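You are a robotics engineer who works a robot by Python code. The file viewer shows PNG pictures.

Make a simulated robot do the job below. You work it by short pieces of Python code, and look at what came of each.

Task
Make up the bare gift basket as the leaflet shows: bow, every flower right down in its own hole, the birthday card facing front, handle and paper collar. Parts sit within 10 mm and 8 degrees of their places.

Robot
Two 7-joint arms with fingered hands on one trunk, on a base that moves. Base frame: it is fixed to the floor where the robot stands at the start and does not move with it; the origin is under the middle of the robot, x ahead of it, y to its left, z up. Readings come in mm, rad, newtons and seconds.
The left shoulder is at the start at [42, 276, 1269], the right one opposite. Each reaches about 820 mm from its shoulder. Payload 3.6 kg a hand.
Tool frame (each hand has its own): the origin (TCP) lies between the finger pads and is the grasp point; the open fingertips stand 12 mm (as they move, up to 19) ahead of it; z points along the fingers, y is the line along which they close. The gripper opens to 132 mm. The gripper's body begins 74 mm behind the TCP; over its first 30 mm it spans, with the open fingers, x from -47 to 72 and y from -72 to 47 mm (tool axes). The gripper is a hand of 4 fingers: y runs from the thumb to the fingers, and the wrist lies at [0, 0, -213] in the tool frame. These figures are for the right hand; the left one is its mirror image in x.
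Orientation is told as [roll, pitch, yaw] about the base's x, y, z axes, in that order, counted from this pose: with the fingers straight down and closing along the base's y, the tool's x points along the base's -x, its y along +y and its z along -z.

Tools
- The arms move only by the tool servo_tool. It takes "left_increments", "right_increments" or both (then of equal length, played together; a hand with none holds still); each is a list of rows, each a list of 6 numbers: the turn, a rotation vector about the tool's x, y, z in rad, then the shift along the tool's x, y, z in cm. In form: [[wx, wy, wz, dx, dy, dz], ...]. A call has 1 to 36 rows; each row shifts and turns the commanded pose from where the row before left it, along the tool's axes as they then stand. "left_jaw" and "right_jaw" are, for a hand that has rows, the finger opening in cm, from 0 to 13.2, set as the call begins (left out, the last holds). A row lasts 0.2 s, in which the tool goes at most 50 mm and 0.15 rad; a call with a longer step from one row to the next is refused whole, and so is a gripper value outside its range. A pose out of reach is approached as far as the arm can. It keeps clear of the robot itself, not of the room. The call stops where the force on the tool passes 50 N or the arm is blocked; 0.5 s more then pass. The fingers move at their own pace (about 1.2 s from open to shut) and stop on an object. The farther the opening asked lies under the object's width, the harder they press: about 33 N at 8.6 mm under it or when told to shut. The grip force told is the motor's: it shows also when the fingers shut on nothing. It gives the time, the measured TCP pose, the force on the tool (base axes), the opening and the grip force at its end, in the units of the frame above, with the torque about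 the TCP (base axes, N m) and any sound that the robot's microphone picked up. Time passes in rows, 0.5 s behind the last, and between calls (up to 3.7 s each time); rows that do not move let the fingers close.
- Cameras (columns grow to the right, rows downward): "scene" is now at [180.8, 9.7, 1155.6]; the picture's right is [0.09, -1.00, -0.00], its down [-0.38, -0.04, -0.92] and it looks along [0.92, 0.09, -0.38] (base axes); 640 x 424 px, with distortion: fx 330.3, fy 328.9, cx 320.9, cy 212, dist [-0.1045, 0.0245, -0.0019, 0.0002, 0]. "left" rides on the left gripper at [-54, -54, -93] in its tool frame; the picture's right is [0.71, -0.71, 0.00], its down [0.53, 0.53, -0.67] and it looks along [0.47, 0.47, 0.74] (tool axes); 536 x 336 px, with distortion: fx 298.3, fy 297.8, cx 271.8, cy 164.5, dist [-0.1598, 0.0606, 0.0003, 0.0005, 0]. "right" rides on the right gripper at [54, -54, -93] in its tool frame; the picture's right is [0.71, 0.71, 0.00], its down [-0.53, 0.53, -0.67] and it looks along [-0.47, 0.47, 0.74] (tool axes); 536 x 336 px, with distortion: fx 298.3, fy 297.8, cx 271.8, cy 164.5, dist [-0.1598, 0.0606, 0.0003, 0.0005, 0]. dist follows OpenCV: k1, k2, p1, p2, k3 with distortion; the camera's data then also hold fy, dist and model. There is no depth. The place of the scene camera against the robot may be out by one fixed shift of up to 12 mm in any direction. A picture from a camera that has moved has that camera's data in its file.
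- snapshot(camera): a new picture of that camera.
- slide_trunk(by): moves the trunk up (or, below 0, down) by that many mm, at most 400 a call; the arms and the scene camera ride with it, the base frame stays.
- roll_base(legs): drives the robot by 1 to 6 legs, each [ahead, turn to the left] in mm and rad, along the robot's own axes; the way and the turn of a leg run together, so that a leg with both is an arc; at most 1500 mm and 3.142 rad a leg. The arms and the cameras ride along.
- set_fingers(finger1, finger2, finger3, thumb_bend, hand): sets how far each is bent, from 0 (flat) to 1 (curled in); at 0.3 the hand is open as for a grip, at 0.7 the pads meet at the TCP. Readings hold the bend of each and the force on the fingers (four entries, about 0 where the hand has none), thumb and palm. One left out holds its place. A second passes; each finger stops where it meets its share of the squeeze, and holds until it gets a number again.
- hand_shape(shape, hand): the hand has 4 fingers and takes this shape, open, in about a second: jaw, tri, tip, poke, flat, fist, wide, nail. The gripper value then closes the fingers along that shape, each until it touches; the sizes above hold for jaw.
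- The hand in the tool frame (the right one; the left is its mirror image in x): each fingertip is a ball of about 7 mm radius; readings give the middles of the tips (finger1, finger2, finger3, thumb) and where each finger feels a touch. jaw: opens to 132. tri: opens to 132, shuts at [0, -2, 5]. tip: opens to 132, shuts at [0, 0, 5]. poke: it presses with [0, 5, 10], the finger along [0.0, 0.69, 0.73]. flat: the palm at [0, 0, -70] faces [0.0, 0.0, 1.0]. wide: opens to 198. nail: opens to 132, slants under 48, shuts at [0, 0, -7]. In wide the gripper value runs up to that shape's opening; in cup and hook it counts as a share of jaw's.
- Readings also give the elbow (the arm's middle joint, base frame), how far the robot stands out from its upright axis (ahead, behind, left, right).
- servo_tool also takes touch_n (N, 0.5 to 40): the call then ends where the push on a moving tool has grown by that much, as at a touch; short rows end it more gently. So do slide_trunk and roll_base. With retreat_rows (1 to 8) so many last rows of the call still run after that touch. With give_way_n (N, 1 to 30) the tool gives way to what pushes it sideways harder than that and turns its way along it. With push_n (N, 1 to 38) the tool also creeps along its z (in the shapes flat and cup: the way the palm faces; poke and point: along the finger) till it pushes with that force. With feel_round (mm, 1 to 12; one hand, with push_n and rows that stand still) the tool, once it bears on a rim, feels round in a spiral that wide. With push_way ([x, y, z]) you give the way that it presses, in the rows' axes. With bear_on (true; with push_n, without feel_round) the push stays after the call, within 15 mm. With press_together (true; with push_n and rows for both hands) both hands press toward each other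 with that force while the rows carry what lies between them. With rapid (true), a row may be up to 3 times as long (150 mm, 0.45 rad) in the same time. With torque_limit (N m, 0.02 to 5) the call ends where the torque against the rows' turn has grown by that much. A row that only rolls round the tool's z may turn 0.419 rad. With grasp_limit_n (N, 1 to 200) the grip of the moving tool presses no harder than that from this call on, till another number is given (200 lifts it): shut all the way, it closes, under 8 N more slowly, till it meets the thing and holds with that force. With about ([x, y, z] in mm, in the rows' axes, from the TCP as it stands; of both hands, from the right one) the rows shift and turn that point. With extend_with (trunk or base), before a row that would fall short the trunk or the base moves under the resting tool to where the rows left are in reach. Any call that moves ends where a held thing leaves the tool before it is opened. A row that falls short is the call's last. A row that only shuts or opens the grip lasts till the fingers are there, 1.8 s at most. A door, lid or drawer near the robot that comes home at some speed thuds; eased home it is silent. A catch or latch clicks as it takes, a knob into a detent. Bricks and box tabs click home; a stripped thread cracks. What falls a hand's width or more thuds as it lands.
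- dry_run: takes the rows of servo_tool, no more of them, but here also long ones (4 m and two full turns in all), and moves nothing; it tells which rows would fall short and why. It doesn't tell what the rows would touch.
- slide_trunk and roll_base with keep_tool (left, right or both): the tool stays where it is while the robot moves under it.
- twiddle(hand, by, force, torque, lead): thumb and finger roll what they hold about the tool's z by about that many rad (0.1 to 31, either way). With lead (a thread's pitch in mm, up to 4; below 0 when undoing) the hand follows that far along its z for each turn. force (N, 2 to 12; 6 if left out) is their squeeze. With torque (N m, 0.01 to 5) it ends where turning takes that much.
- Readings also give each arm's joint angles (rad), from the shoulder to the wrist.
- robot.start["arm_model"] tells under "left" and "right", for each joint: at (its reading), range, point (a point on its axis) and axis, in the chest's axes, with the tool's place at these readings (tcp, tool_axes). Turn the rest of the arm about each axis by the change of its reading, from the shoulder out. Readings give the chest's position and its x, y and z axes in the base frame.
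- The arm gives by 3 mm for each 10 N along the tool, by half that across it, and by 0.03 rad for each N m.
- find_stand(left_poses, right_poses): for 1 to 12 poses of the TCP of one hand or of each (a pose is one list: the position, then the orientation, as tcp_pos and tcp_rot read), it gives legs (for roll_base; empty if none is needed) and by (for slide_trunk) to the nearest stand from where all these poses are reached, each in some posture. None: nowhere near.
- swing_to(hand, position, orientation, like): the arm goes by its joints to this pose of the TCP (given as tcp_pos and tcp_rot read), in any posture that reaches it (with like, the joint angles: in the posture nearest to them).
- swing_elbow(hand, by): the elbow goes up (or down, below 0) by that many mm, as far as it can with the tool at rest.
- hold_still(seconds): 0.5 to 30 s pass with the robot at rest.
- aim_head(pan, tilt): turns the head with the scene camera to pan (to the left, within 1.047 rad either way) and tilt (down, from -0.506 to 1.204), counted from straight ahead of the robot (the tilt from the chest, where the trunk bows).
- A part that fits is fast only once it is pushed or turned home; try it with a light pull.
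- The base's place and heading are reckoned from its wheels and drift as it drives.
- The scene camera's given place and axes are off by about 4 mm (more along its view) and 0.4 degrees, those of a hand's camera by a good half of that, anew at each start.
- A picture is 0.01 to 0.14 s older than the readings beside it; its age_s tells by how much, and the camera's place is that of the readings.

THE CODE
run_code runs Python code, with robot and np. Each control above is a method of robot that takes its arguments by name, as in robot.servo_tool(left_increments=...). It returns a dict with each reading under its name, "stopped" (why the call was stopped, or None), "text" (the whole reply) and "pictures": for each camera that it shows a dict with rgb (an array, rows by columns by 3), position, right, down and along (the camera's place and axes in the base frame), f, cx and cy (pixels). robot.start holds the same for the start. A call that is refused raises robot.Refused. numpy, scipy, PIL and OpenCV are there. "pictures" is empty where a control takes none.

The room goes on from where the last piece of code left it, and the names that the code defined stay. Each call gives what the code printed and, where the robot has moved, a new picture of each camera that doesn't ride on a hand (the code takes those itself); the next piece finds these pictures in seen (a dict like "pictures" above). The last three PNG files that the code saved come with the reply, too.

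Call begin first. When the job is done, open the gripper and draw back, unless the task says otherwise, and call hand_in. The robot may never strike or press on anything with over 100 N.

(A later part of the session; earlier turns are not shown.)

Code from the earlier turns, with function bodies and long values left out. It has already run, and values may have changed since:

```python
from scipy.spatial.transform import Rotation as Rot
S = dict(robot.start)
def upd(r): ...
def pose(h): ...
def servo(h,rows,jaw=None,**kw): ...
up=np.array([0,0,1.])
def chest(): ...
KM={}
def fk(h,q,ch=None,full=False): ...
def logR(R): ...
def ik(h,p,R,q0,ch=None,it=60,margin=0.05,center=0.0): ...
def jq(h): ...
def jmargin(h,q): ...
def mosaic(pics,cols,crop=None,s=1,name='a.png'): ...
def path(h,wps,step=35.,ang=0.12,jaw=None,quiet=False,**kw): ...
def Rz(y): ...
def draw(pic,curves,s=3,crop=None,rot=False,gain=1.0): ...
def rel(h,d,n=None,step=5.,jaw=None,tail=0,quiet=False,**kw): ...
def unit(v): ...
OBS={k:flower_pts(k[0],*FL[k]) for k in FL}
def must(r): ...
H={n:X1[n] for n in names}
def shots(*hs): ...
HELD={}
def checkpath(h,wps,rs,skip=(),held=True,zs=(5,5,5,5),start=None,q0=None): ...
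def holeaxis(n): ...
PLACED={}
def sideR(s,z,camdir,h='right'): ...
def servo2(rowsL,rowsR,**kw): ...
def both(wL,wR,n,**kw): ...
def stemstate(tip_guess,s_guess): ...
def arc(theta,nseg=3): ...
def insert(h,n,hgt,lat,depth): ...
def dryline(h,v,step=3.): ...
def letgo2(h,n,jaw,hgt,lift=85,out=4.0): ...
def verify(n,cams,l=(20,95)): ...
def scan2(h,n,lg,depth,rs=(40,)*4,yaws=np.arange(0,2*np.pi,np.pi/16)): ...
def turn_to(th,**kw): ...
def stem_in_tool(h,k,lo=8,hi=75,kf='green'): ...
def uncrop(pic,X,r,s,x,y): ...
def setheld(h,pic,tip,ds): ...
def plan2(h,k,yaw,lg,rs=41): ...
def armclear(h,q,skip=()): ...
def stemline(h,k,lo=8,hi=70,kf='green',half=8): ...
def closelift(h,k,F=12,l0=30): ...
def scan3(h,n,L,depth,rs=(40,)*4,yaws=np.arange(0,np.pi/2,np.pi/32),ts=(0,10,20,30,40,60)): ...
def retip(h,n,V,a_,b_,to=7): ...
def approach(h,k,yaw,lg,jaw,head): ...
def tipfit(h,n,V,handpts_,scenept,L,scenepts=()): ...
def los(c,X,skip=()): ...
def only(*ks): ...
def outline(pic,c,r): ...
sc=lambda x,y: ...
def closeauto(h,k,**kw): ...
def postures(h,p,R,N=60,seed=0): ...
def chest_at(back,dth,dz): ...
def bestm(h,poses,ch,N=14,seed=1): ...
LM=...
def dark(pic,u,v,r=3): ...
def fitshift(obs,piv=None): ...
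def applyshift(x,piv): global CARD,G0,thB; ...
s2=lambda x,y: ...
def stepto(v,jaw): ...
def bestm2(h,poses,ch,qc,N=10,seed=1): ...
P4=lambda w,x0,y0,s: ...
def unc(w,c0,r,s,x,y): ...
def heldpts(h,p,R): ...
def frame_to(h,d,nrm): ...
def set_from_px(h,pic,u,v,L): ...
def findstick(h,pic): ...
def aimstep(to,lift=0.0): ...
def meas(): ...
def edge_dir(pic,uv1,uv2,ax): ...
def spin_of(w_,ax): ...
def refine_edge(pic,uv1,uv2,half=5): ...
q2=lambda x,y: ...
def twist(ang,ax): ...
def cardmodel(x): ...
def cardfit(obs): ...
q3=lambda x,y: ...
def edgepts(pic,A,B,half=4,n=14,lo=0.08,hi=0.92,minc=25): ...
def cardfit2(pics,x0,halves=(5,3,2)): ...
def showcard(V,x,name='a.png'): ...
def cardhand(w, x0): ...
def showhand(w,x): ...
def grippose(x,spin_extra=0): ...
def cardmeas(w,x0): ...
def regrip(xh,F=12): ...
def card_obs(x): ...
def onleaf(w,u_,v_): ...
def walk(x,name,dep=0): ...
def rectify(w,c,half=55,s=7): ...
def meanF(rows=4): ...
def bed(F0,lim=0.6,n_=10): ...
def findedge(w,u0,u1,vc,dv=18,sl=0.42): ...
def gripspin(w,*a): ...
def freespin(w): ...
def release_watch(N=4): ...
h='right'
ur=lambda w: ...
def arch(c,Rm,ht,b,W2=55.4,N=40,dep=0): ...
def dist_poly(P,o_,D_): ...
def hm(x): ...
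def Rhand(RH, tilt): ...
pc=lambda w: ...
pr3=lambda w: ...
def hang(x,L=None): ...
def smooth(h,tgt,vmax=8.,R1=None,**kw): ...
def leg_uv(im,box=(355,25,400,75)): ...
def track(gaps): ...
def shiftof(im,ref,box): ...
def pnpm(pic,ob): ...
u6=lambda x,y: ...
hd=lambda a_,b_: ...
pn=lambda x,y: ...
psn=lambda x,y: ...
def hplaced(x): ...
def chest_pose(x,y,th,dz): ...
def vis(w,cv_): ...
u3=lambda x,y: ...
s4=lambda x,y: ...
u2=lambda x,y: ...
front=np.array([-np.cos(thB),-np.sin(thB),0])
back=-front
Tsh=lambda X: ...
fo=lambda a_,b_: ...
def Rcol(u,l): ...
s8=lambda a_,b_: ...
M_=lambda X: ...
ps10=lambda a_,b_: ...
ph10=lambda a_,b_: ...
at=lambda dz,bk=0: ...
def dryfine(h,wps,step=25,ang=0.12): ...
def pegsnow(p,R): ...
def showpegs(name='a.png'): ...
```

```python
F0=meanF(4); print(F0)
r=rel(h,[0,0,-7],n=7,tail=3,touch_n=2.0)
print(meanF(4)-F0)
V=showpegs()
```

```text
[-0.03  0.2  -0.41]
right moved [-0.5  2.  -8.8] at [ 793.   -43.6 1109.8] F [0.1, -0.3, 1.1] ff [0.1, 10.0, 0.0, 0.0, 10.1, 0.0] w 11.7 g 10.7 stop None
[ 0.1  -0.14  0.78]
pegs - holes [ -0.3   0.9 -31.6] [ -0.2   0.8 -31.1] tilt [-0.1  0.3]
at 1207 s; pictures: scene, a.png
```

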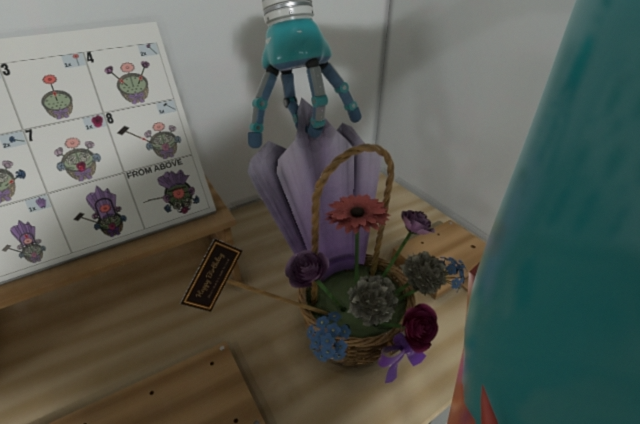

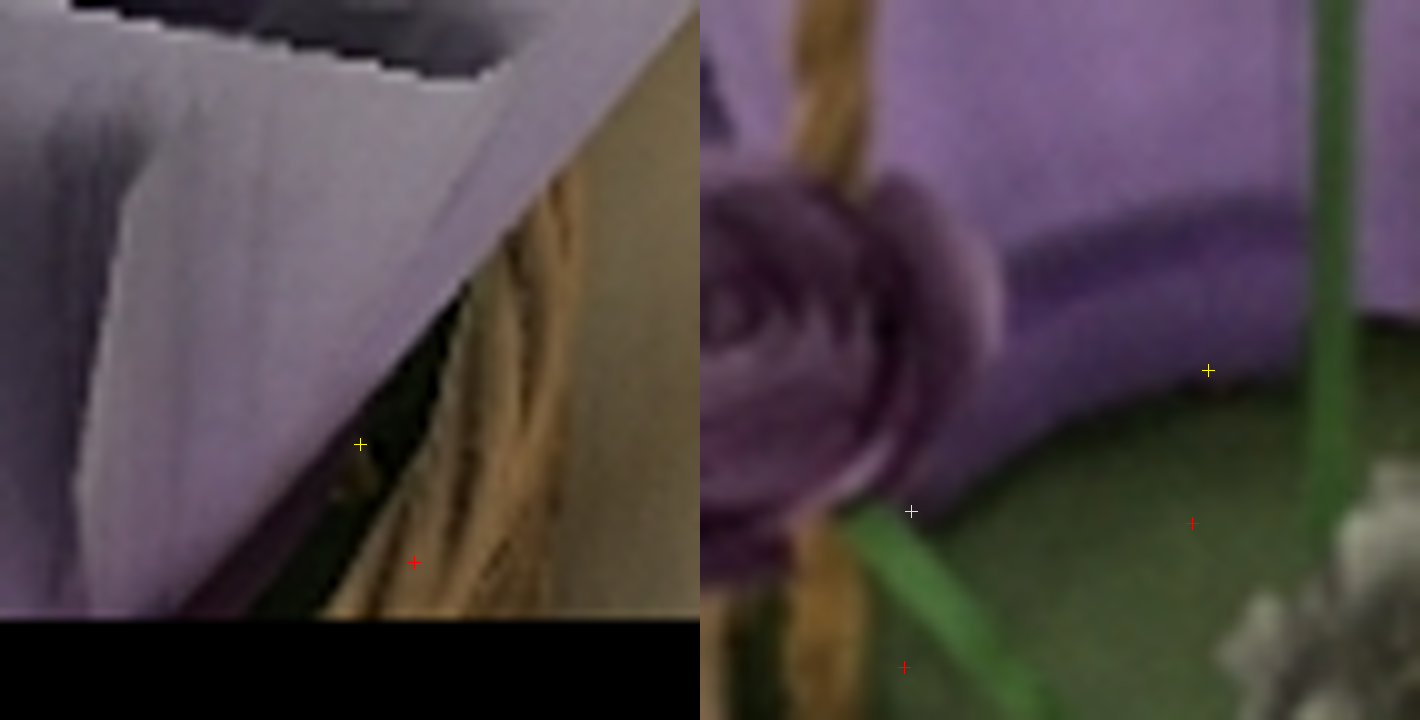

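```python
for i in range(7):
    r=rel(h,[0,0,-1],n=2,tail=4,touch_n=3.0,quiet=True)
    F=meanF(4)-F0; p,R=pose(h); tl,tr,Rm=pegsnow(p,R)
    print(i,p,F.round(2),(tl-H['OL']).round(1),S[h+'_width'],S[h+'_grasp_force'],r['stopped'])
    if F[2]>2.0 or r['stopped']: break
V=showpegs()
```

```text
0 [ 794.6  -43.3 1109.9] [ 0.05 -0.35  0.38] [  1.2   1.2 -31.5] 11.7 10.2 None
1 [ 794.7  -44.2 1109.9] [0.51 0.07 0.77] [  1.3   0.3 -31.5] 11.7 10.3 None
2 [ 794.   -44.3 1107.5] [ 0.71 -0.42  1.87] [  0.6   0.2 -33.9] 11.8 11.4 None
3 [ 793.6  -44.3 1107.1] [ 1.41 -0.39  2.08] [  0.2   0.2 -34.3] 12.5 12.2 None
pegs - holes [  0.2   0.2 -34.2] [  0.3   0.1 -33.7] tilt [-0.1  0.3]
at 1218 s; pictures: scene, a.png
```

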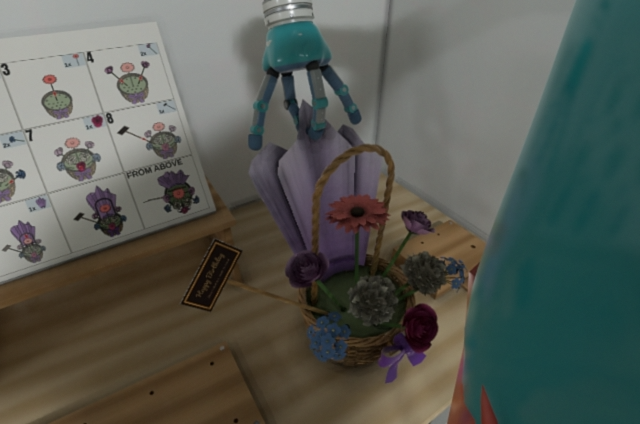

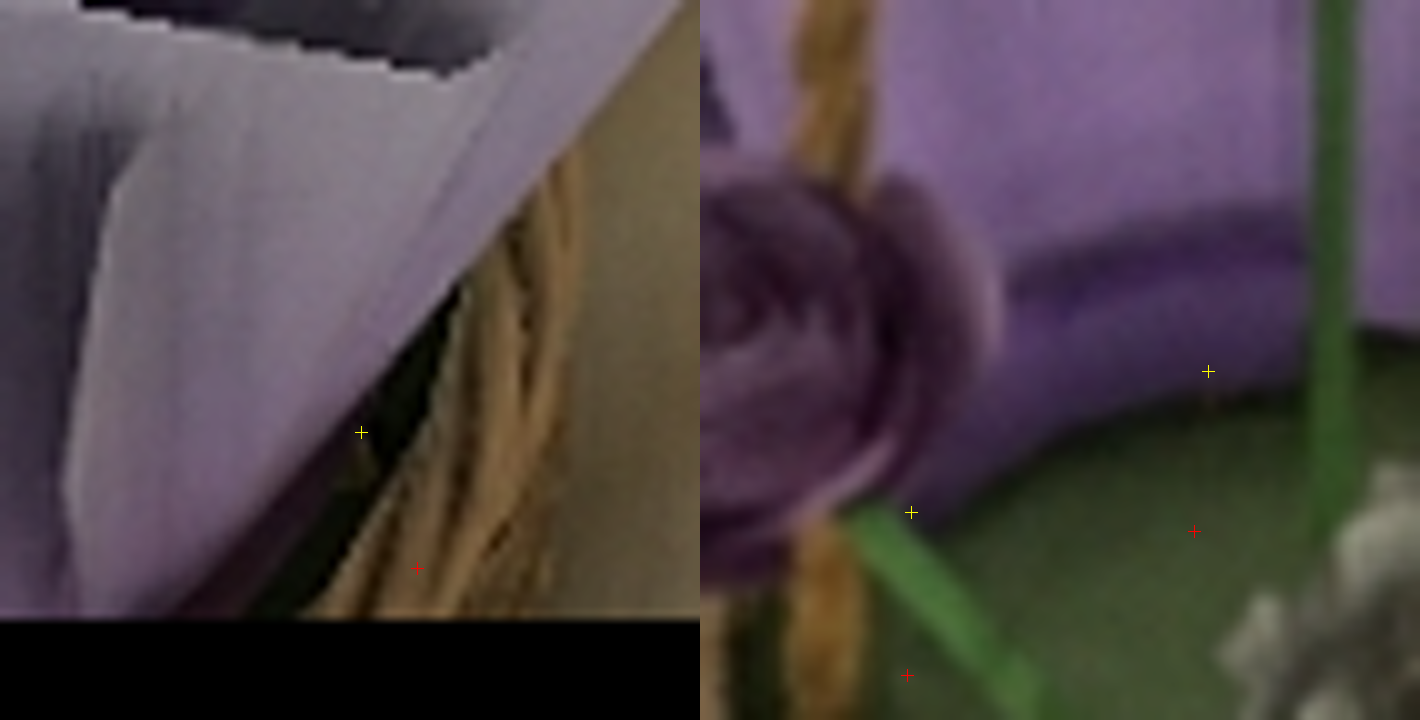

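```python
A=shots('scene')[0]
for i in range(2):
    r=rel(h,[0.5,0,-1],n=2,tail=4,touch_n=3.0,quiet=True)
    F=meanF(4)-F0; p,R=pose(h); tl,tr,Rm=pegsnow(p,R)
    print(i,p,F.round(2),(tl-H['OL']).round(1),S[h+'_width'],S[h+'_grasp_force'],r['stopped'])
    if F[2]>4.0 or r['stopped']: break
V=showpegs()
```

```text
0 [ 793.5  -44.5 1107. ] [ 0.89 -0.05  1.63] [  0.1   0.4 -34.3] 12.4 21.4 None
1 [ 795.4  -43.1 1105.8] [ 0.82 -0.21  1.96] [  2.    1.3 -35.6] 12.4 22.1 None
pegs - holes [  2.    1.3 -35.6] [  2.1   1.2 -35.1] tilt [-0.1  0.3]
at 1223 s; pictures: scene, a.png
```

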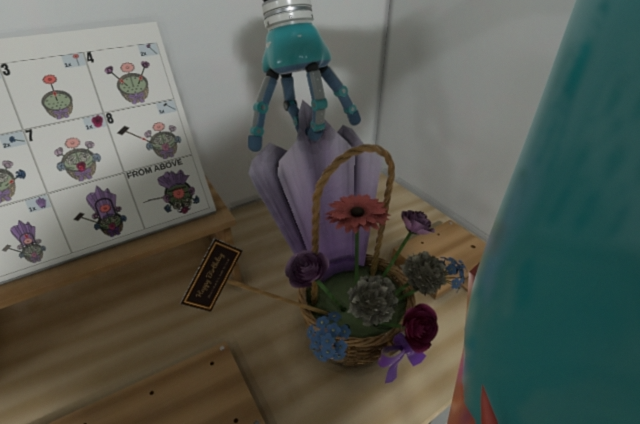

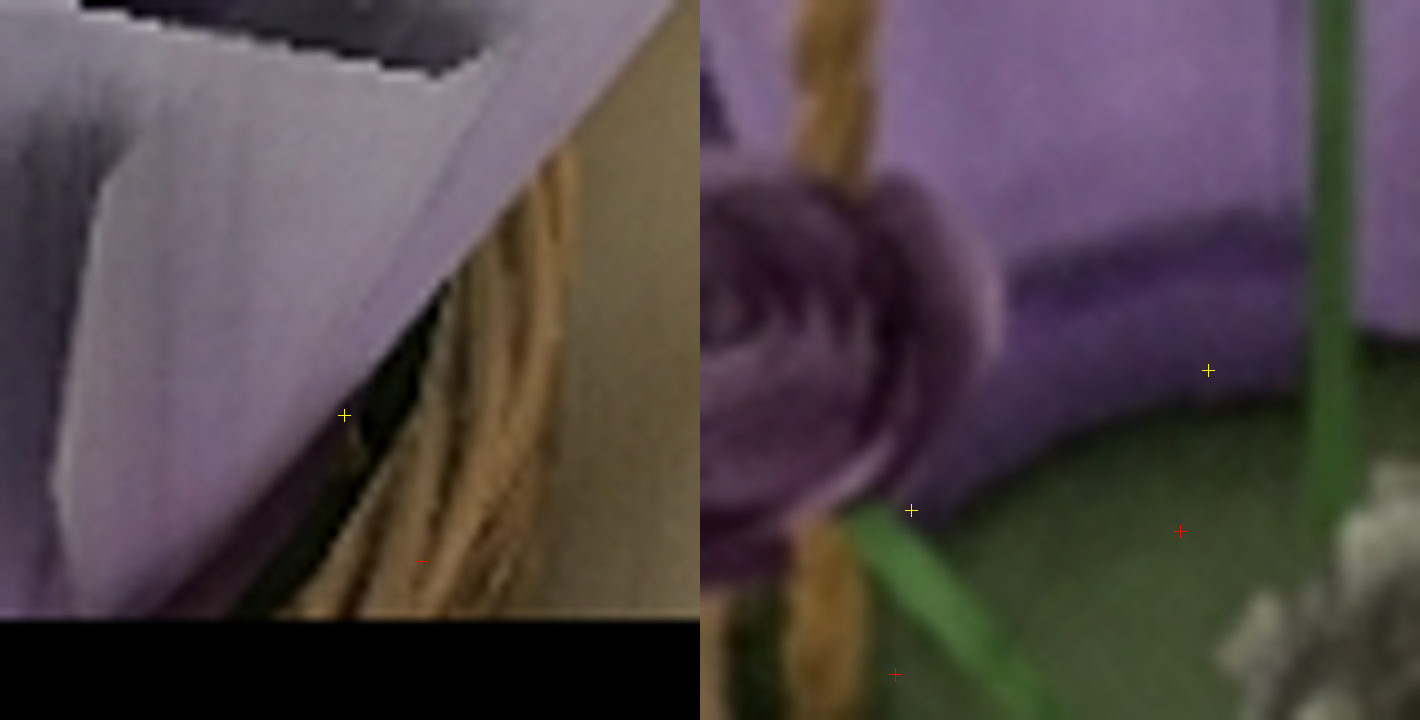

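```python
for i in range(4):
    r=rel(h,back*1.5+[0,0,-0.2],n=2,tail=4,touch_n=2.0,quiet=True)
    F=meanF(4)-F0; p,R=pose(h)
    print(i,p,F.round(2),S[h+'_width'],S[h+'_grasp_force'],r['stopped'])
    if F@back<-0.3 or r['stopped']: break
V=showpegs()
```

```text
0 [ 795.5  -46.1 1104.3] [0.39 0.05 1.86] 12.3 22.5 None
1 [ 796.4  -43.3 1105.6] [ 0.32 -0.05  2.16] 12.3 22.1 None
2 [ 798.7  -43.7 1104.9] [ 0.64 -0.28  1.9 ] 12.7 22.1 None
3 [ 800.9  -43.6 1104.7] [-0.18 -0.41 -0.1 ] 12.7 21.9 None
pegs - holes [  7.5   1.  -36.6] [  7.7   0.9 -36.3] tilt [-0.1  0.2]
at 1233 s; pictures: scene, a.png
```

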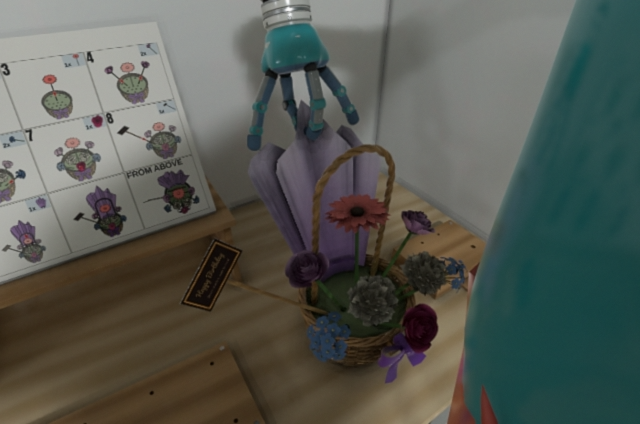

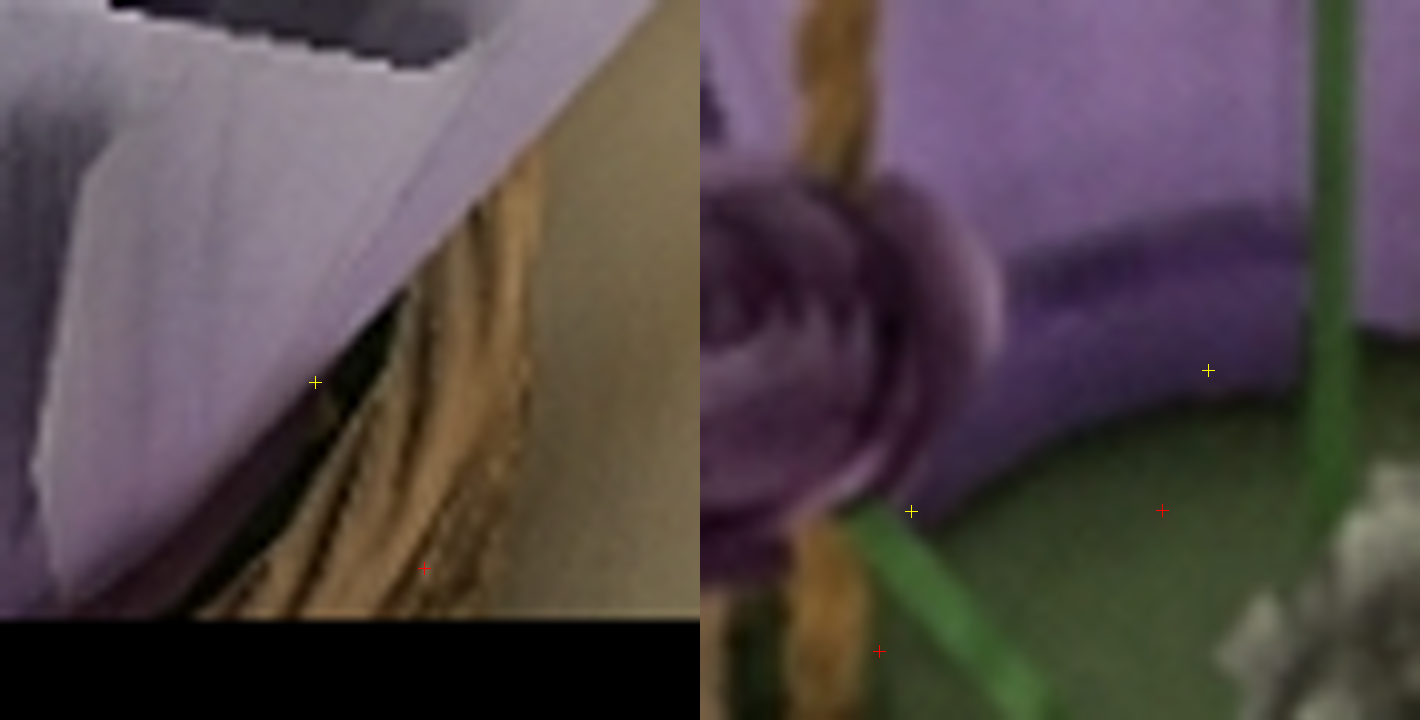

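```python
for i in range(3):
    r=rel(h,[0,0,-0.7],n=2,tail=4,touch_n=3.0,quiet=True)
    F=meanF(4)-F0; p,R=pose(h)
    print(i,p,F.round(2),S[h+'_width'],S[h+'_grasp_force'],r['stopped'])
    if F[2]>1.2 or r['stopped']: break
A=shots('scene')[0]
r=servo(h,[[0]*6]*5,jaw=2.2); print(S[h+'_width'],S[h+'_finger forces'],S[h+'_wrist_force'])
r=servo(h,[[0]*6]*5,jaw=5.5); print(S[h+'_width'],S[h+'_finger forces'],S[h+'_wrist_force'])
upd(robot.hold_still(seconds=1.0))
V=showpegs()
B=V[1]
mosaic([np.hstack([draw(A,[],4,(230,60,420,300),gain=1.6),draw(B,[],4,(230,60,420,300),gain=1.6)])],1,None,1,'b.png')
```

```text
0 [ 800.5  -43.8 1104.2] [ 0.77 -0.35  2.87] 12.8 21.9 None
21.8 [0.0, 0.0, 0.0, 0.0, 0.1, 0.1] [-0.3, 0.1, -0.4]
55.0 [0.0, 0.0, 0.0, 0.0, 0.0, 0.1] [0.0, 0.3, 0.2]
pegs - holes [  6.3  -0.1 -38. ] [  6.4  -0.2 -37.5] tilt [-0.1  0.3]
at 1241 s; pictures: scene, a.png, b.png
```

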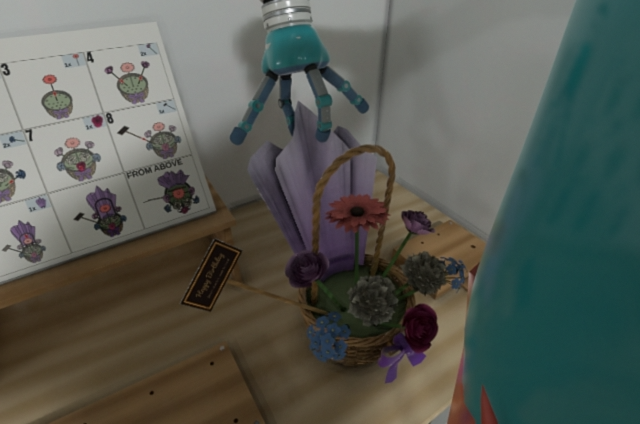

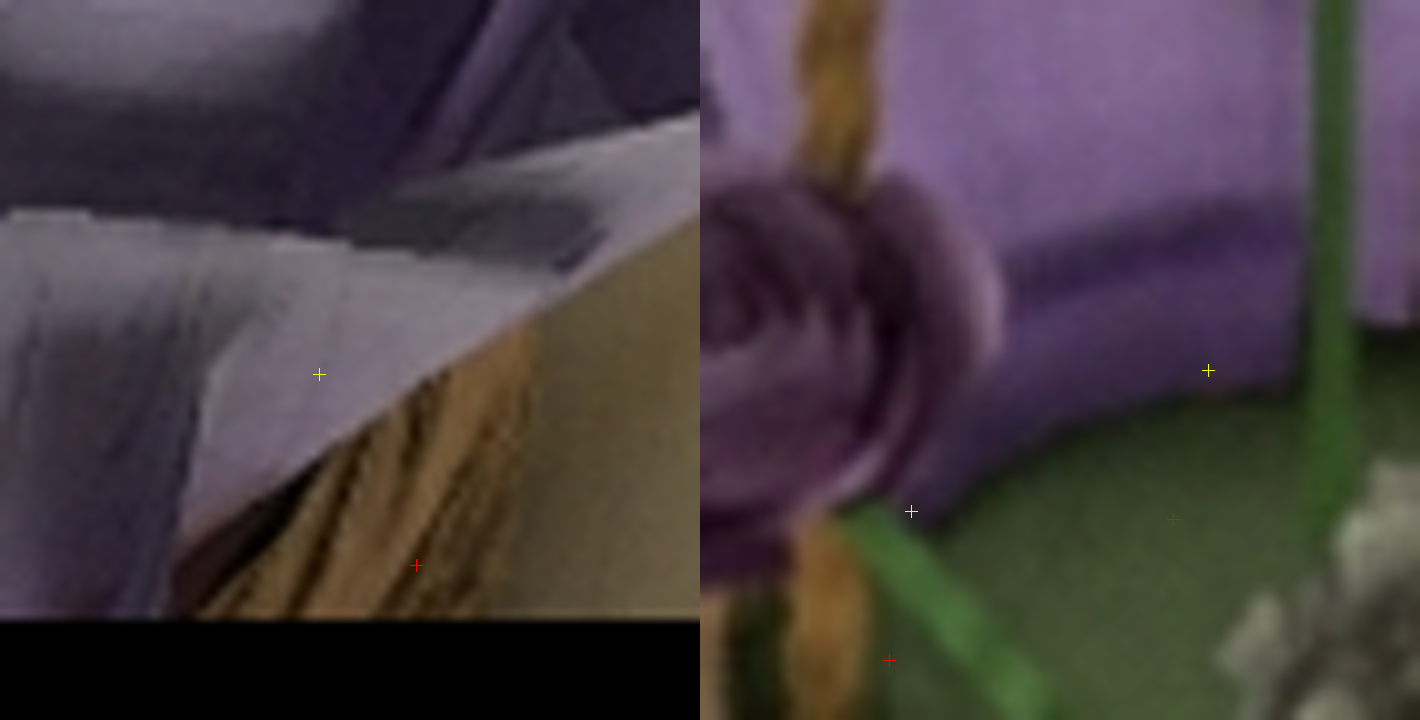

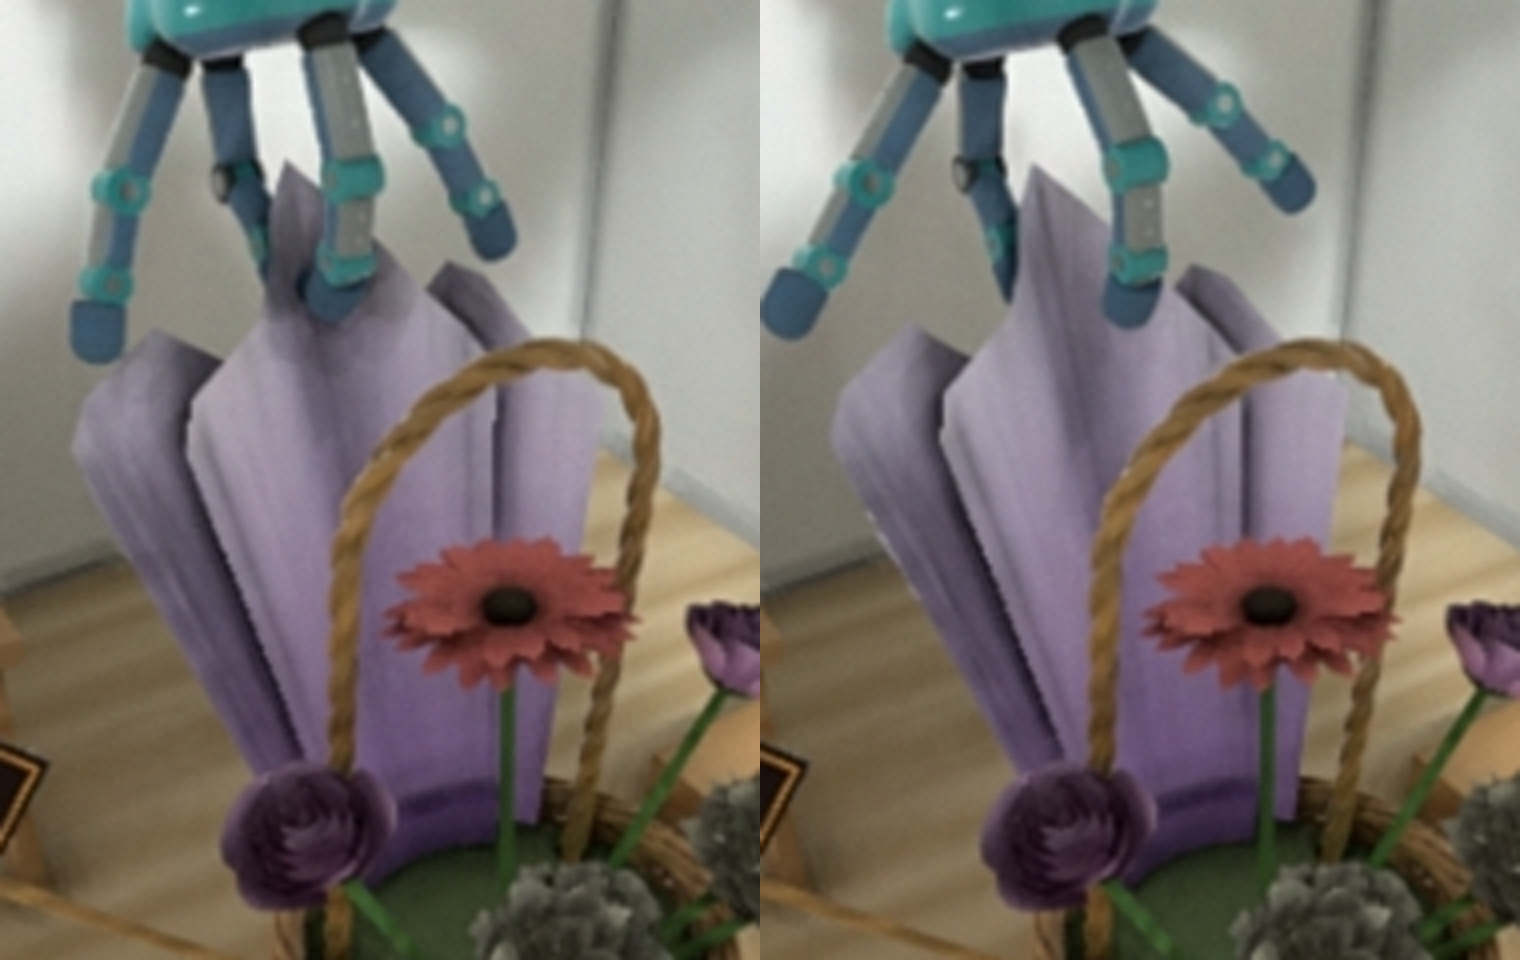

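```python
collar_held=HELD.pop(h)
p,R=pose(h)
smooth(h,p-R[:,2]*75,vmax=8,touch_n=3)
V=shots(h,'scene')
mosaic([np.hstack([draw(V[0],[],2,(0,0,536,336),gain=1.4)])],1,None,1,'a.png')
print(pose(h), jq(h) if 'jq' in globals() else None)
```

```text
right at [ 822.7  -40.  1174.9] [-0.6, -0.4, 0.2]
(array([ 822.6,  -40. , 1174.8]), array([[ 0.095, -0.951, -0.294],
       [-0.995, -0.088, -0.039],
       [ 0.011,  0.296, -0.955]])) [ 0.822  1.419 -0.813  1.689 -1.36   1.723  0.935]
at 1245 s; pictures: scene, a.png
```

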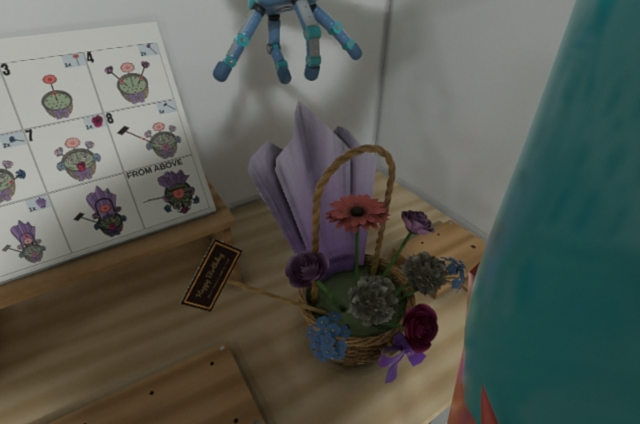

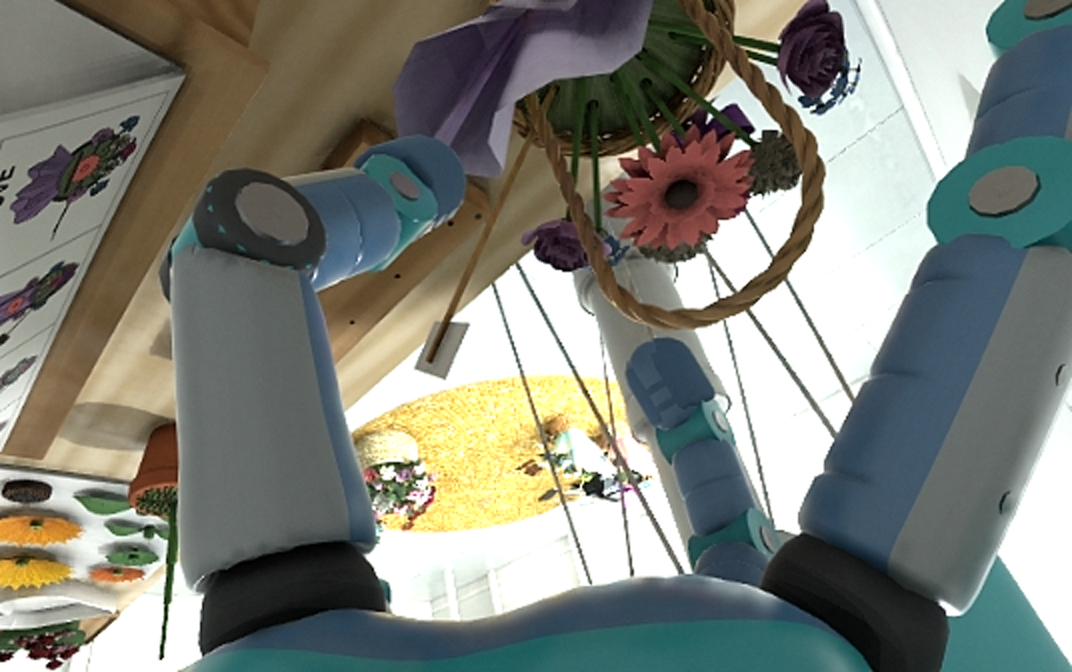

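```python
p,R=pose(h)
Rp=R
wps=[(p+[0,-10,35],R),([790,-170,1215],R),([640,-230,1215],R),([520,-220,1200],R)]
checkpath(h,wps,(55,30,55,30),held=False)
dryfine(h,wps,step=25)
print(LM.keys(), PLACED['K'], np.degrees(PLACED['K'][:3]))
```

```text
[ 823.  -50. 1210.] (109.7, 'pH') ikerr 0.0 jm 0.22 q [ 0.86  1.46 -0.79  1.69 -1.31  1.79  0.93] wrist [ 885.  -42. 1413.]
   [ 790. -170. 1215.] (119.6, 'pH') ikerr 0.0 jm 0.24 q [ 0.58  1.88 -0.78  1.81 -1.14  1.57  0.63] wrist [ 853. -162. 1418.]
   [ 640. -230. 1215.] (101.3, 'pH') ikerr 0.0 jm 0.1 q [ 0.53  2.47 -1.15  2.33 -0.97  1.09  0.39] wrist [ 703. -222. 1418.]
   [ 520. -220. 1200.] (136.6, 'pH') ikerr 45.9 jm 0.02 q [ 0.93  2.55 -1.64  2.49 -1.17  1.18  0.42] wrist [ 641. -243. 1386.]
19 right hand would fall short: row 17, 18, 19 (row 17: joint 2, 4 at its end (1 is at the shoulder); short by 23.0 mm and 0.0 rad; the last pose is in reach with the trunk moved by -200.0 mm; with extend_with the robot looks for a place from which the rows are in reach)
right fingertips at the last pose, as now bent (base frame): [[531.0, -316.0, 1208.0], [485.0, -224.0, 1204.0], [513.0, -125.0, 1207.0], [550.0, -218.0, 1184.0]]
dict_keys(['sC1', 'sB1', 'sM', 'sC2', 'hL', 'hR']) [ 0.053 -0.019  0.016 44.952  4.289  0.261  0.239] [ 3.014 -1.103  0.933]
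at 1245 s; pictures: scene
```

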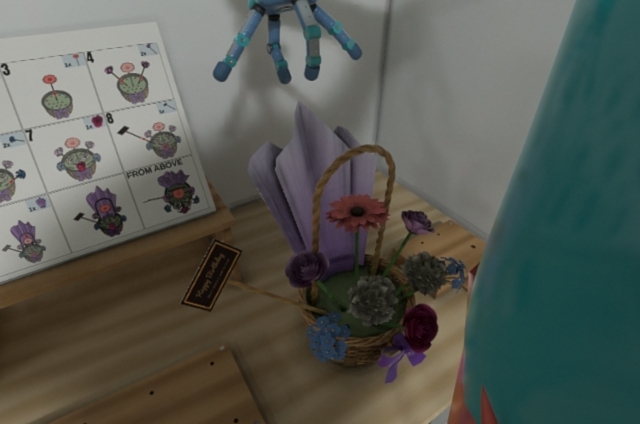

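```python
must(path(h,wps[:2],step=20))
upd(robot.hand_shape(shape='jaw',hand='right'))
p,R=pose(h)
for ang,tgt in [(-0.8,[680,-200,1230]),(-1.0,[660,-190,1230]),(-0.8,[620,-200,1190])]:
    Rt=Rot.from_rotvec([0,ang,0]).as_matrix()@R
    print(ang,Rt[:,2].round(2)); checkpath(h,[(tgt,Rt)],(73,73,73,73),held=False)
print(S['right_elbow'])
```

```text
right at [ 789.  -173.  1214.4] err [-1.  -3.  -0.6] angerr 0.06 F [0.0, -0.3, -0.4] w 55.0 stop None q [ 0.57  1.9  -0.78  1.82 -1.13  1.56  0.62]
-0.8 [ 0.48 -0.04 -0.88]
   [ 680. -200. 1230.] (95.6, 'pH') ikerr 56.5 jm 0.02 q [ 1.46  2.55 -1.75  2.49 -1.72  1.02  0.76] wrist [ 658. -217. 1423.]
-1.0 [ 0.64 -0.04 -0.76]
   [ 660. -190. 1230.] (91.0, 'pH') ikerr 103.2 jm 0.02 q [ 0.62  2.55 -1.59  2.49 -2.84  0.22  1.81] wrist [ 625. -260. 1369.]
-0.8 [ 0.48 -0.04 -0.88]
   [ 620. -200. 1190.] (71.4, 'pH') ikerr 90.5 jm 0.02 q [ 0.49  2.55 -1.67  2.49 -2.84  0.09  1.76] wrist [ 600. -281. 1352.]
[626.6, -331.5, 1484.9]
at 1248 s; pictures: scene
```

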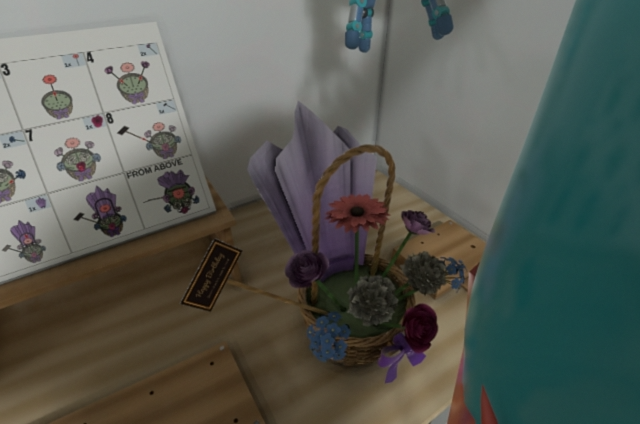

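```python
h='left'; n='K'; d=holeaxis('K'); o=unit(-up+d*d[2]); print(d,o,front,H['K'])
xh=np.array(PLACED['K'],float).copy(); xh[2]=np.radians(17.6); xh[4:]=0
pg,Rg,u=grippose(xh); print(pg,Rg.round(2),u)
print('left now',pose('left'),jq('left'))
rng=np.random.default_rng(0); sols=[]
lo=np.array([j['range'][0] for j in robot.start['arm_model']['left']['joints']]) if 'joints' in robot.start['arm_model']['left'] else None
print(robot.start['arm_model']['left'].keys() if isinstance(robot.start['arm_model']['left'],dict) else type(robot.start['arm_model']['left']))
print({k:S[k] for k in S if 'stand' in k or 'out' in k})
```

```text
[-0.026  0.638  0.769] [-0.031  0.769 -0.639] [-0.995 -0.097  0.   ] [668.602 -10.774 878.707]
[ 667.544  105.351 1002.705] [[-0.4  -0.92  0.01]
 [-0.68  0.29 -0.68]
 [ 0.62 -0.27 -0.73]] [-0.009  0.678  0.735]
left now (array([ 448.6,  515.8, 1298.5]), array([[-0.505, -0.863,  0.006],
       [-0.863,  0.505, -0.004],
       [ 0.001, -0.007, -1.   ]])) [ 1.337  1.117 -0.862  2.119 -1.339  1.813  0.216]
dict_keys(['at', 'range', 'point', 'axis', 'slides', 'tcp', 'tool_axes'])
{'stands out': [467.0, 259.0, 560.0, 648.0], 'left hand out of reach, approached as far as the arm can': 'row 1', "left joints allow a turn about the tool's z of": [3.142, -2.967], "right joints allow a turn about the tool's z of": [2.269, -3.491]}
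at 1248 s; pictures: none, as the robot has not moved
```

```python
m=KM['left']; print(m['rg'].round(2))
def chest_at(x,y,th,z): 
    c=chest(); return c
cp,cR=chest()
def mkch(x,y,th,z): return (np.array([x,y,z],float),Rz(th))
x07=xh.copy(); x07[2]=np.radians(0.7); pg2,Rg2,u2=grippose(x07)
for name,ch in [('here',mkch(265.3,125.9,0.572,1390)),('here-70',mkch(265.3,125.9,0.572,1317)),('here-150',mkch(265.3,125.9,0.572,1240)),('turn0.2',mkch(265.3,125.9,0.2,1317)),('old',mkch(183,162,-0.16,1317))]:
    sols=[]
    for t in range(14):
        q0=jq('left') if t==0 else rng.uniform(m['rg'][:,0],m['rg'][:,1])
        q,e1,e2=ik('left',pg,Rg,q0,ch=ch,center=0.3)
        if e1<1 and e2<0.01:
            qa,ea,_=ik('left',pg+u*80,Rg,q,ch=ch); qb,eb,_=ik('left',pg2,Rg2,q,ch=ch)
            sols.append((t,round(min(jmargin('left',q).min(),jmargin('left',qa).min(),jmargin('left',qb).min()),2),q.round(2),round(ea,1),round(eb,1),fk('left',q,ch,True)[2][3].round()))
    print(name)
    for s_ in sols[:1]+sorted(sols[1:],key=lambda s:-s[1])[:3]: print('   ',s_)
```

```text
[[-1.15  2.97]
 [-0.4   2.57]
 [-2.57  2.57]
 [ 0.03  2.51]
 [-2.86  2.86]
 [-2.01  2.01]
 [-3.    3.  ]]
here
here-70
here-150
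turn0.2
old
at 1248 s; pictures: none, as the robot has not moved
```

```python
print(Rz(0.572), cR)
print(fk('left',jq('left')),pose('left'))
for name,ch in [('here',mkch(265.3,125.9,0.572,1390)),('old',mkch(183,162,-0.16,1317))]:
    print(ik('left',pg,Rg,jq('left'),ch=ch), ik('left',pg,Rg,jq('left'),ch=ch,center=0.3))
```

```text
[[-0.841 -0.541  0.   ]
 [-0.541  0.841  0.   ]
 [ 0.     0.    -1.   ]] [[ 0.841 -0.541  0.   ]
 [ 0.541  0.841  0.   ]
 [-0.     0.     1.   ]]
(array([ 447.868,  514.456, 1300.843]), array([[-0.506, -0.862,  0.009],
       [-0.862,  0.506, -0.002],
       [-0.002, -0.009, -1.   ]])) (array([ 448.6,  515.8, 1298.5]), array([[-0.505, -0.863,  0.006],
       [-0.863,  0.505, -0.004],
       [ 0.001, -0.007, -1.   ]]))
(array([-1.102, -0.233, -2.516,  1.728, -2.812, -0.138,  2.66 ]), np.float64(187.30646969497917), np.float64(0.21932422554433081)) (array([-1.102, -0.233, -2.516,  1.728, -2.812, -0.138,  2.66 ]), np.float64(187.30646969498613), np.float64(0.21932422554426956))
(array([-1.102,  0.447,  2.516,  2.463,  1.967,  1.313,  2.952]), np.float64(316.57846877120335), np.float64(0.7168207597316962)) (array([-1.102, -0.351,  2.516,  1.683,  1.634,  1.145, -1.209]), np.float64(111.75894645463005), np.float64(0.031648234443750645))
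at 1248 s; pictures: none, as the robot has not moved
```

```python
def mkch(x,y,th,z): return (np.array([x,y,z],float),Rot.from_rotvec([0,0,th]).as_matrix())
for name,ch in [('here',mkch(265.3,125.9,0.572,1390)),('here-70',mkch(265.3,125.9,0.572,1317)),('here-150',mkch(265.3,125.9,0.572,1240)),('turn0.2',mkch(265.3,125.9,0.2,1317)),('old',mkch(183,162,-0.16,1317))]:
    sols=[]
    for t in range(12):
        q0=jq('left') if t==0 else rng.uniform(m['rg'][:,0],m['rg'][:,1])
        q,e1,e2=ik('left',pg,Rg,q0,ch=ch,center=0.3 if t else 0)
        if e1<1 and e2<0.01:
            qa,ea,_=ik('left',pg+u*80,Rg,q,ch=ch); qb,eb,_=ik('left',pg2,Rg2,q,ch=ch)
            sols.append((t,round(min(jmargin('left',q).min(),jmargin('left',qa).min(),jmargin('left',qb).min()),2),q.round(2),round(ea,1),round(eb,1),fk('left',q,ch,True)[2][3].round()))
    print(name)
    for s_ in sols[:1]+sorted(sols[1:],key=lambda s:-s[1])[:3]: print('   ',s_)
```

```text
here
    (0, np.float64(0.1), array([ 1.06, -0.3 , -1.1 ,  0.62, -1.54,  1.06, -0.18]), np.float64(0.0), np.float64(0.0), array([ 413.,  366., 1241.]))
    (4, np.float64(0.14), array([ 1.22, -0.26, -1.49,  0.62, -1.05,  0.9 , -0.23]), np.float64(0.0), np.float64(0.0), array([ 428.,  374., 1268.]))
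    (5, np.float64(0.14), array([ 1.2 , -0.26, -1.45,  0.62, -1.1 ,  0.92, -0.22]), np.float64(0.0), np.float64(0.0), array([ 427.,  374., 1266.]))
    (9, np.float64(0.13), array([ 1.17, -0.27, -1.36,  0.62, -1.22,  0.95, -0.2 ]), np.float64(0.0), np.float64(0.0), array([ 424.,  373., 1259.]))
here-70
    (0, np.float64(0.22), array([ 1.14, -0.18, -1.1 ,  0.93, -1.55,  1.11,  0.08]), np.float64(0.0), np.float64(0.0), array([ 423.,  405., 1187.]))
    (8, np.float64(0.28), array([ 1.54, -0.12, -1.76,  0.93, -0.59,  0.74, -0.17]), np.float64(0.0), np.float64(0.0), array([ 455.,  407., 1280.]))
    (2, np.float64(0.27), array([ 1.57, -0.13, -1.81,  0.93, -0.5 ,  0.72, -0.21]), np.float64(0.0), np.float64(0.0), array([ 456.,  404., 1287.]))
    (4, np.float64(0.26), array([ 1.25, -0.13, -1.29,  0.93, -1.32,  0.99,  0.06]), np.float64(0.0), np.float64(0.0), array([ 434.,  415., 1212.]))
here-150
    (0, np.float64(0.3), array([ 1.26, -0.1 , -1.06,  1.09, -1.51,  1.17,  0.25]), np.float64(0.0), np.float64(0.0), array([ 436.,  426., 1145.]))
    (2, np.float64(0.38), array([ 1.75, -0.02, -1.76,  1.09, -0.44,  0.72, -0.12]), np.float64(0.0), np.float64(0.0), array([ 459.,  419., 1271.]))
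    (3, np.float64(0.37), array([ 1.47, -0.03, -1.36,  1.09, -1.11,  0.94,  0.18]), np.float64(0.0), np.float64(0.0), array([ 450.,  438., 1200.]))
    (9, np.float64(0.37), array([ 1.48, -0.02, -1.38,  1.09, -1.09,  0.93,  0.17]), np.float64(0.0), np.float64(0.0), array([ 450.,  438., 1202.]))
turn0.2
    (0, np.float64(0.7), array([ 0.96,  0.3 , -1.08,  1.49, -1.74,  1.  ,  0.51]), np.float64(0.0), np.float64(0.0), array([ 497.,  485., 1158.]))
    (2, np.float64(0.8), array([ 1.35,  0.4 , -1.61,  1.5 , -1.25,  0.54,  0.47]), np.float64(0.0), np.float64(0.0), array([ 543.,  488., 1268.]))
    (4, np.float64(0.78), array([ 1.17,  0.38, -1.37,  1.5 , -1.51,  0.74,  0.53]), np.float64(0.0), np.float64(0.0), array([ 525.,  496., 1218.]))
    (6, np.float64(0.1), array([ 1.12,  0.37, -1.31,  1.5 ,  1.58, -0.8 , -2.61]), np.float64(0.0), np.float64(0.0), array([ 519.,  495., 1204.]))
old
    (0, np.float64(0.8), array([ 0.87,  0.56, -0.97,  1.53, -1.76,  0.93,  0.62]), np.float64(0.0), np.float64(0.0), array([ 522.,  501., 1166.]))
    (3, np.float64(0.8), array([ 0.81,  0.51, -0.86,  1.52, -1.83,  1.02,  0.6 ]), np.float64(0.0), np.float64(0.0), array([ 511.,  494., 1147.]))
    (8, np.float64(0.79), array([ 1.39,  0.67, -1.75,  1.53, -1.1 ,  0.36,  0.49]), np.float64(0.0), np.float64(0.0), array([ 573.,  482., 1305.]))
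    (2, np.float64(0.26), array([ 1.7 ,  0.53, -2.23,  1.52,  0.52,  0.22, -0.82]), np.float64(0.0), np.float64(0.0), array([ 576.,  419., 1376.]))
at 1248 s; pictures: none, as the robot has not moved
```

```python
r=upd(robot.slide_trunk(by=-130,keep_tool='right')); print(r['stopped'],S['chest position'],S['right_tcp_pos'],S['right_elbow'],S['left_tcp_pos'],S['left_elbow'],jq('right').round(2))
print({k:(OBS[k][:,:3].min(0).round(),OBS[k][:,:3].max(0).round()) for k in OBS})
h='left'
p,R=pose(h)
Rmid=R@Rot.from_rotvec(logR(R.T@Rg)*0.6).as_matrix()
print(np.degrees(np.linalg.norm(logR(R.T@Rg))))
wps=[([580,330,1150],Rmid),(pg+u*130,Rg),(pg+u*80,Rg)]
checkpath(h,wps,(50,50,50,50),held=False,skip=('pK',))
dryfine(h,wps+[(pg,Rg),(pg2,Rg2)],step=30)
```

```text
None [266.9, 127.7, 1259.1] [789.4, -172.8, 1214.3] [615.5, -328.0, 1378.9] [447.8, 517.8, 1168.9] [229.6, 684.9, 1286.9] [ 0.69  1.94 -0.54  1.7  -1.02  1.93  0.65]
{'rim': (array([ 595., -141.,  897.]), array([757.,  21., 897.])), 'bow': (array([ 562., -110.,  900.]), array([583., -31., 912.])), 'pG': (array([646., -93., 874.]), array([ 712.,  -28., 1042.])), 'pPR': (array([ 652., -161.,  871.]), array([ 688.,  -83., 1009.])), 'pot': (array([622., 692., 820.]), array([ 622.,  692., 1150.])), 'pPL': (array([635., -39., 871.]), array([ 671.,   38., 1008.])), 'pCL': (array([587., -51., 879.]), array([645., -20., 991.])), 'pCR': (array([ 593., -114.,  879.]), array([647., -75., 993.])), 'pBL': (array([572., -32., 867.]), array([644.,  42., 969.])), 'pBR': (array([ 590., -177.,  866.]), array([650., -93., 968.])), 'pM': (array([543., -88., 867.]), array([633., -55., 967.])), 'pK': (array([661., -11., 879.]), array([ 669.,  162., 1060.])), 'pH': (array([ 689., -114.,  847.]), array([ 709.,   -2., 1120.]))}
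43.080322825605045
   [ 580.  330. 1150.] (173.6, 'pot') ikerr 0.0 jm 0.14 q [ 1.35  0.52 -0.87  1.71 -1.37  1.6   0.42] wrist [ 581.  422. 1342.]
   [ 666.  194. 1098.] (158.8, 'pH') ikerr 0.0 jm 0.42 q [ 1.31  0.12 -0.92  1.27 -1.43  1.34  0.29] wrist [ 665.  338. 1255.]
   [ 667.  160. 1061.] (111.3, 'pPL') ikerr 0.0 jm 0.44 q [ 1.28  0.04 -0.97  1.22 -1.48  1.27  0.28] wrist [ 665.  304. 1218.]
22 every row is in reach
left fingertips at the last pose, as now bent (base frame): [[700.0, 129.0, 973.0], [631.0, 124.0, 977.0], [637.0, 73.0, 1023.0], [706.0, 78.0, 1020.0]]
at 1251 s; pictures: scene
```

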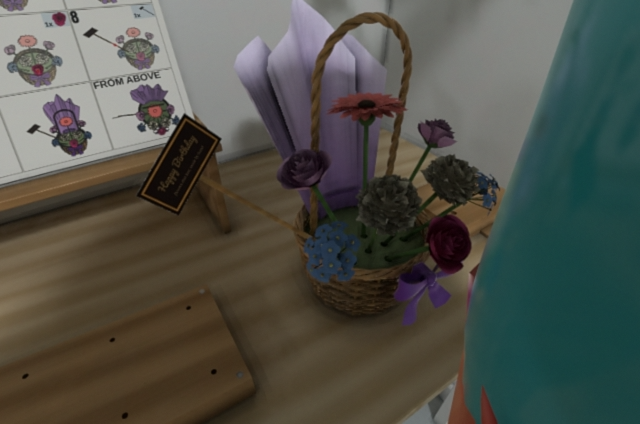

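```python
upd(robot.aim_head(pan=-0.9,tilt=0.5))
must(path(h,wps[:2],step=20,jaw=8.5))
upd(robot.hold_still(seconds=0.6))
V=shots(h,'scene')
mosaic([draw(V[0],[(H[k],(255,255,0)) for k in H],2.6,(0,0,536,336),gain=1.4)],1,None,1,'a.png')
```

```text
left at [ 666.3  192.4 1098.9] err [-0.1 -1.2  0.7] angerr 0.14 F [1.4, 0.5, 0.2] w 84.4 stop None q [ 1.37  0.16 -1.    1.27 -1.34  1.27  0.28]
at 1258 s; pictures: scene, a.png
```

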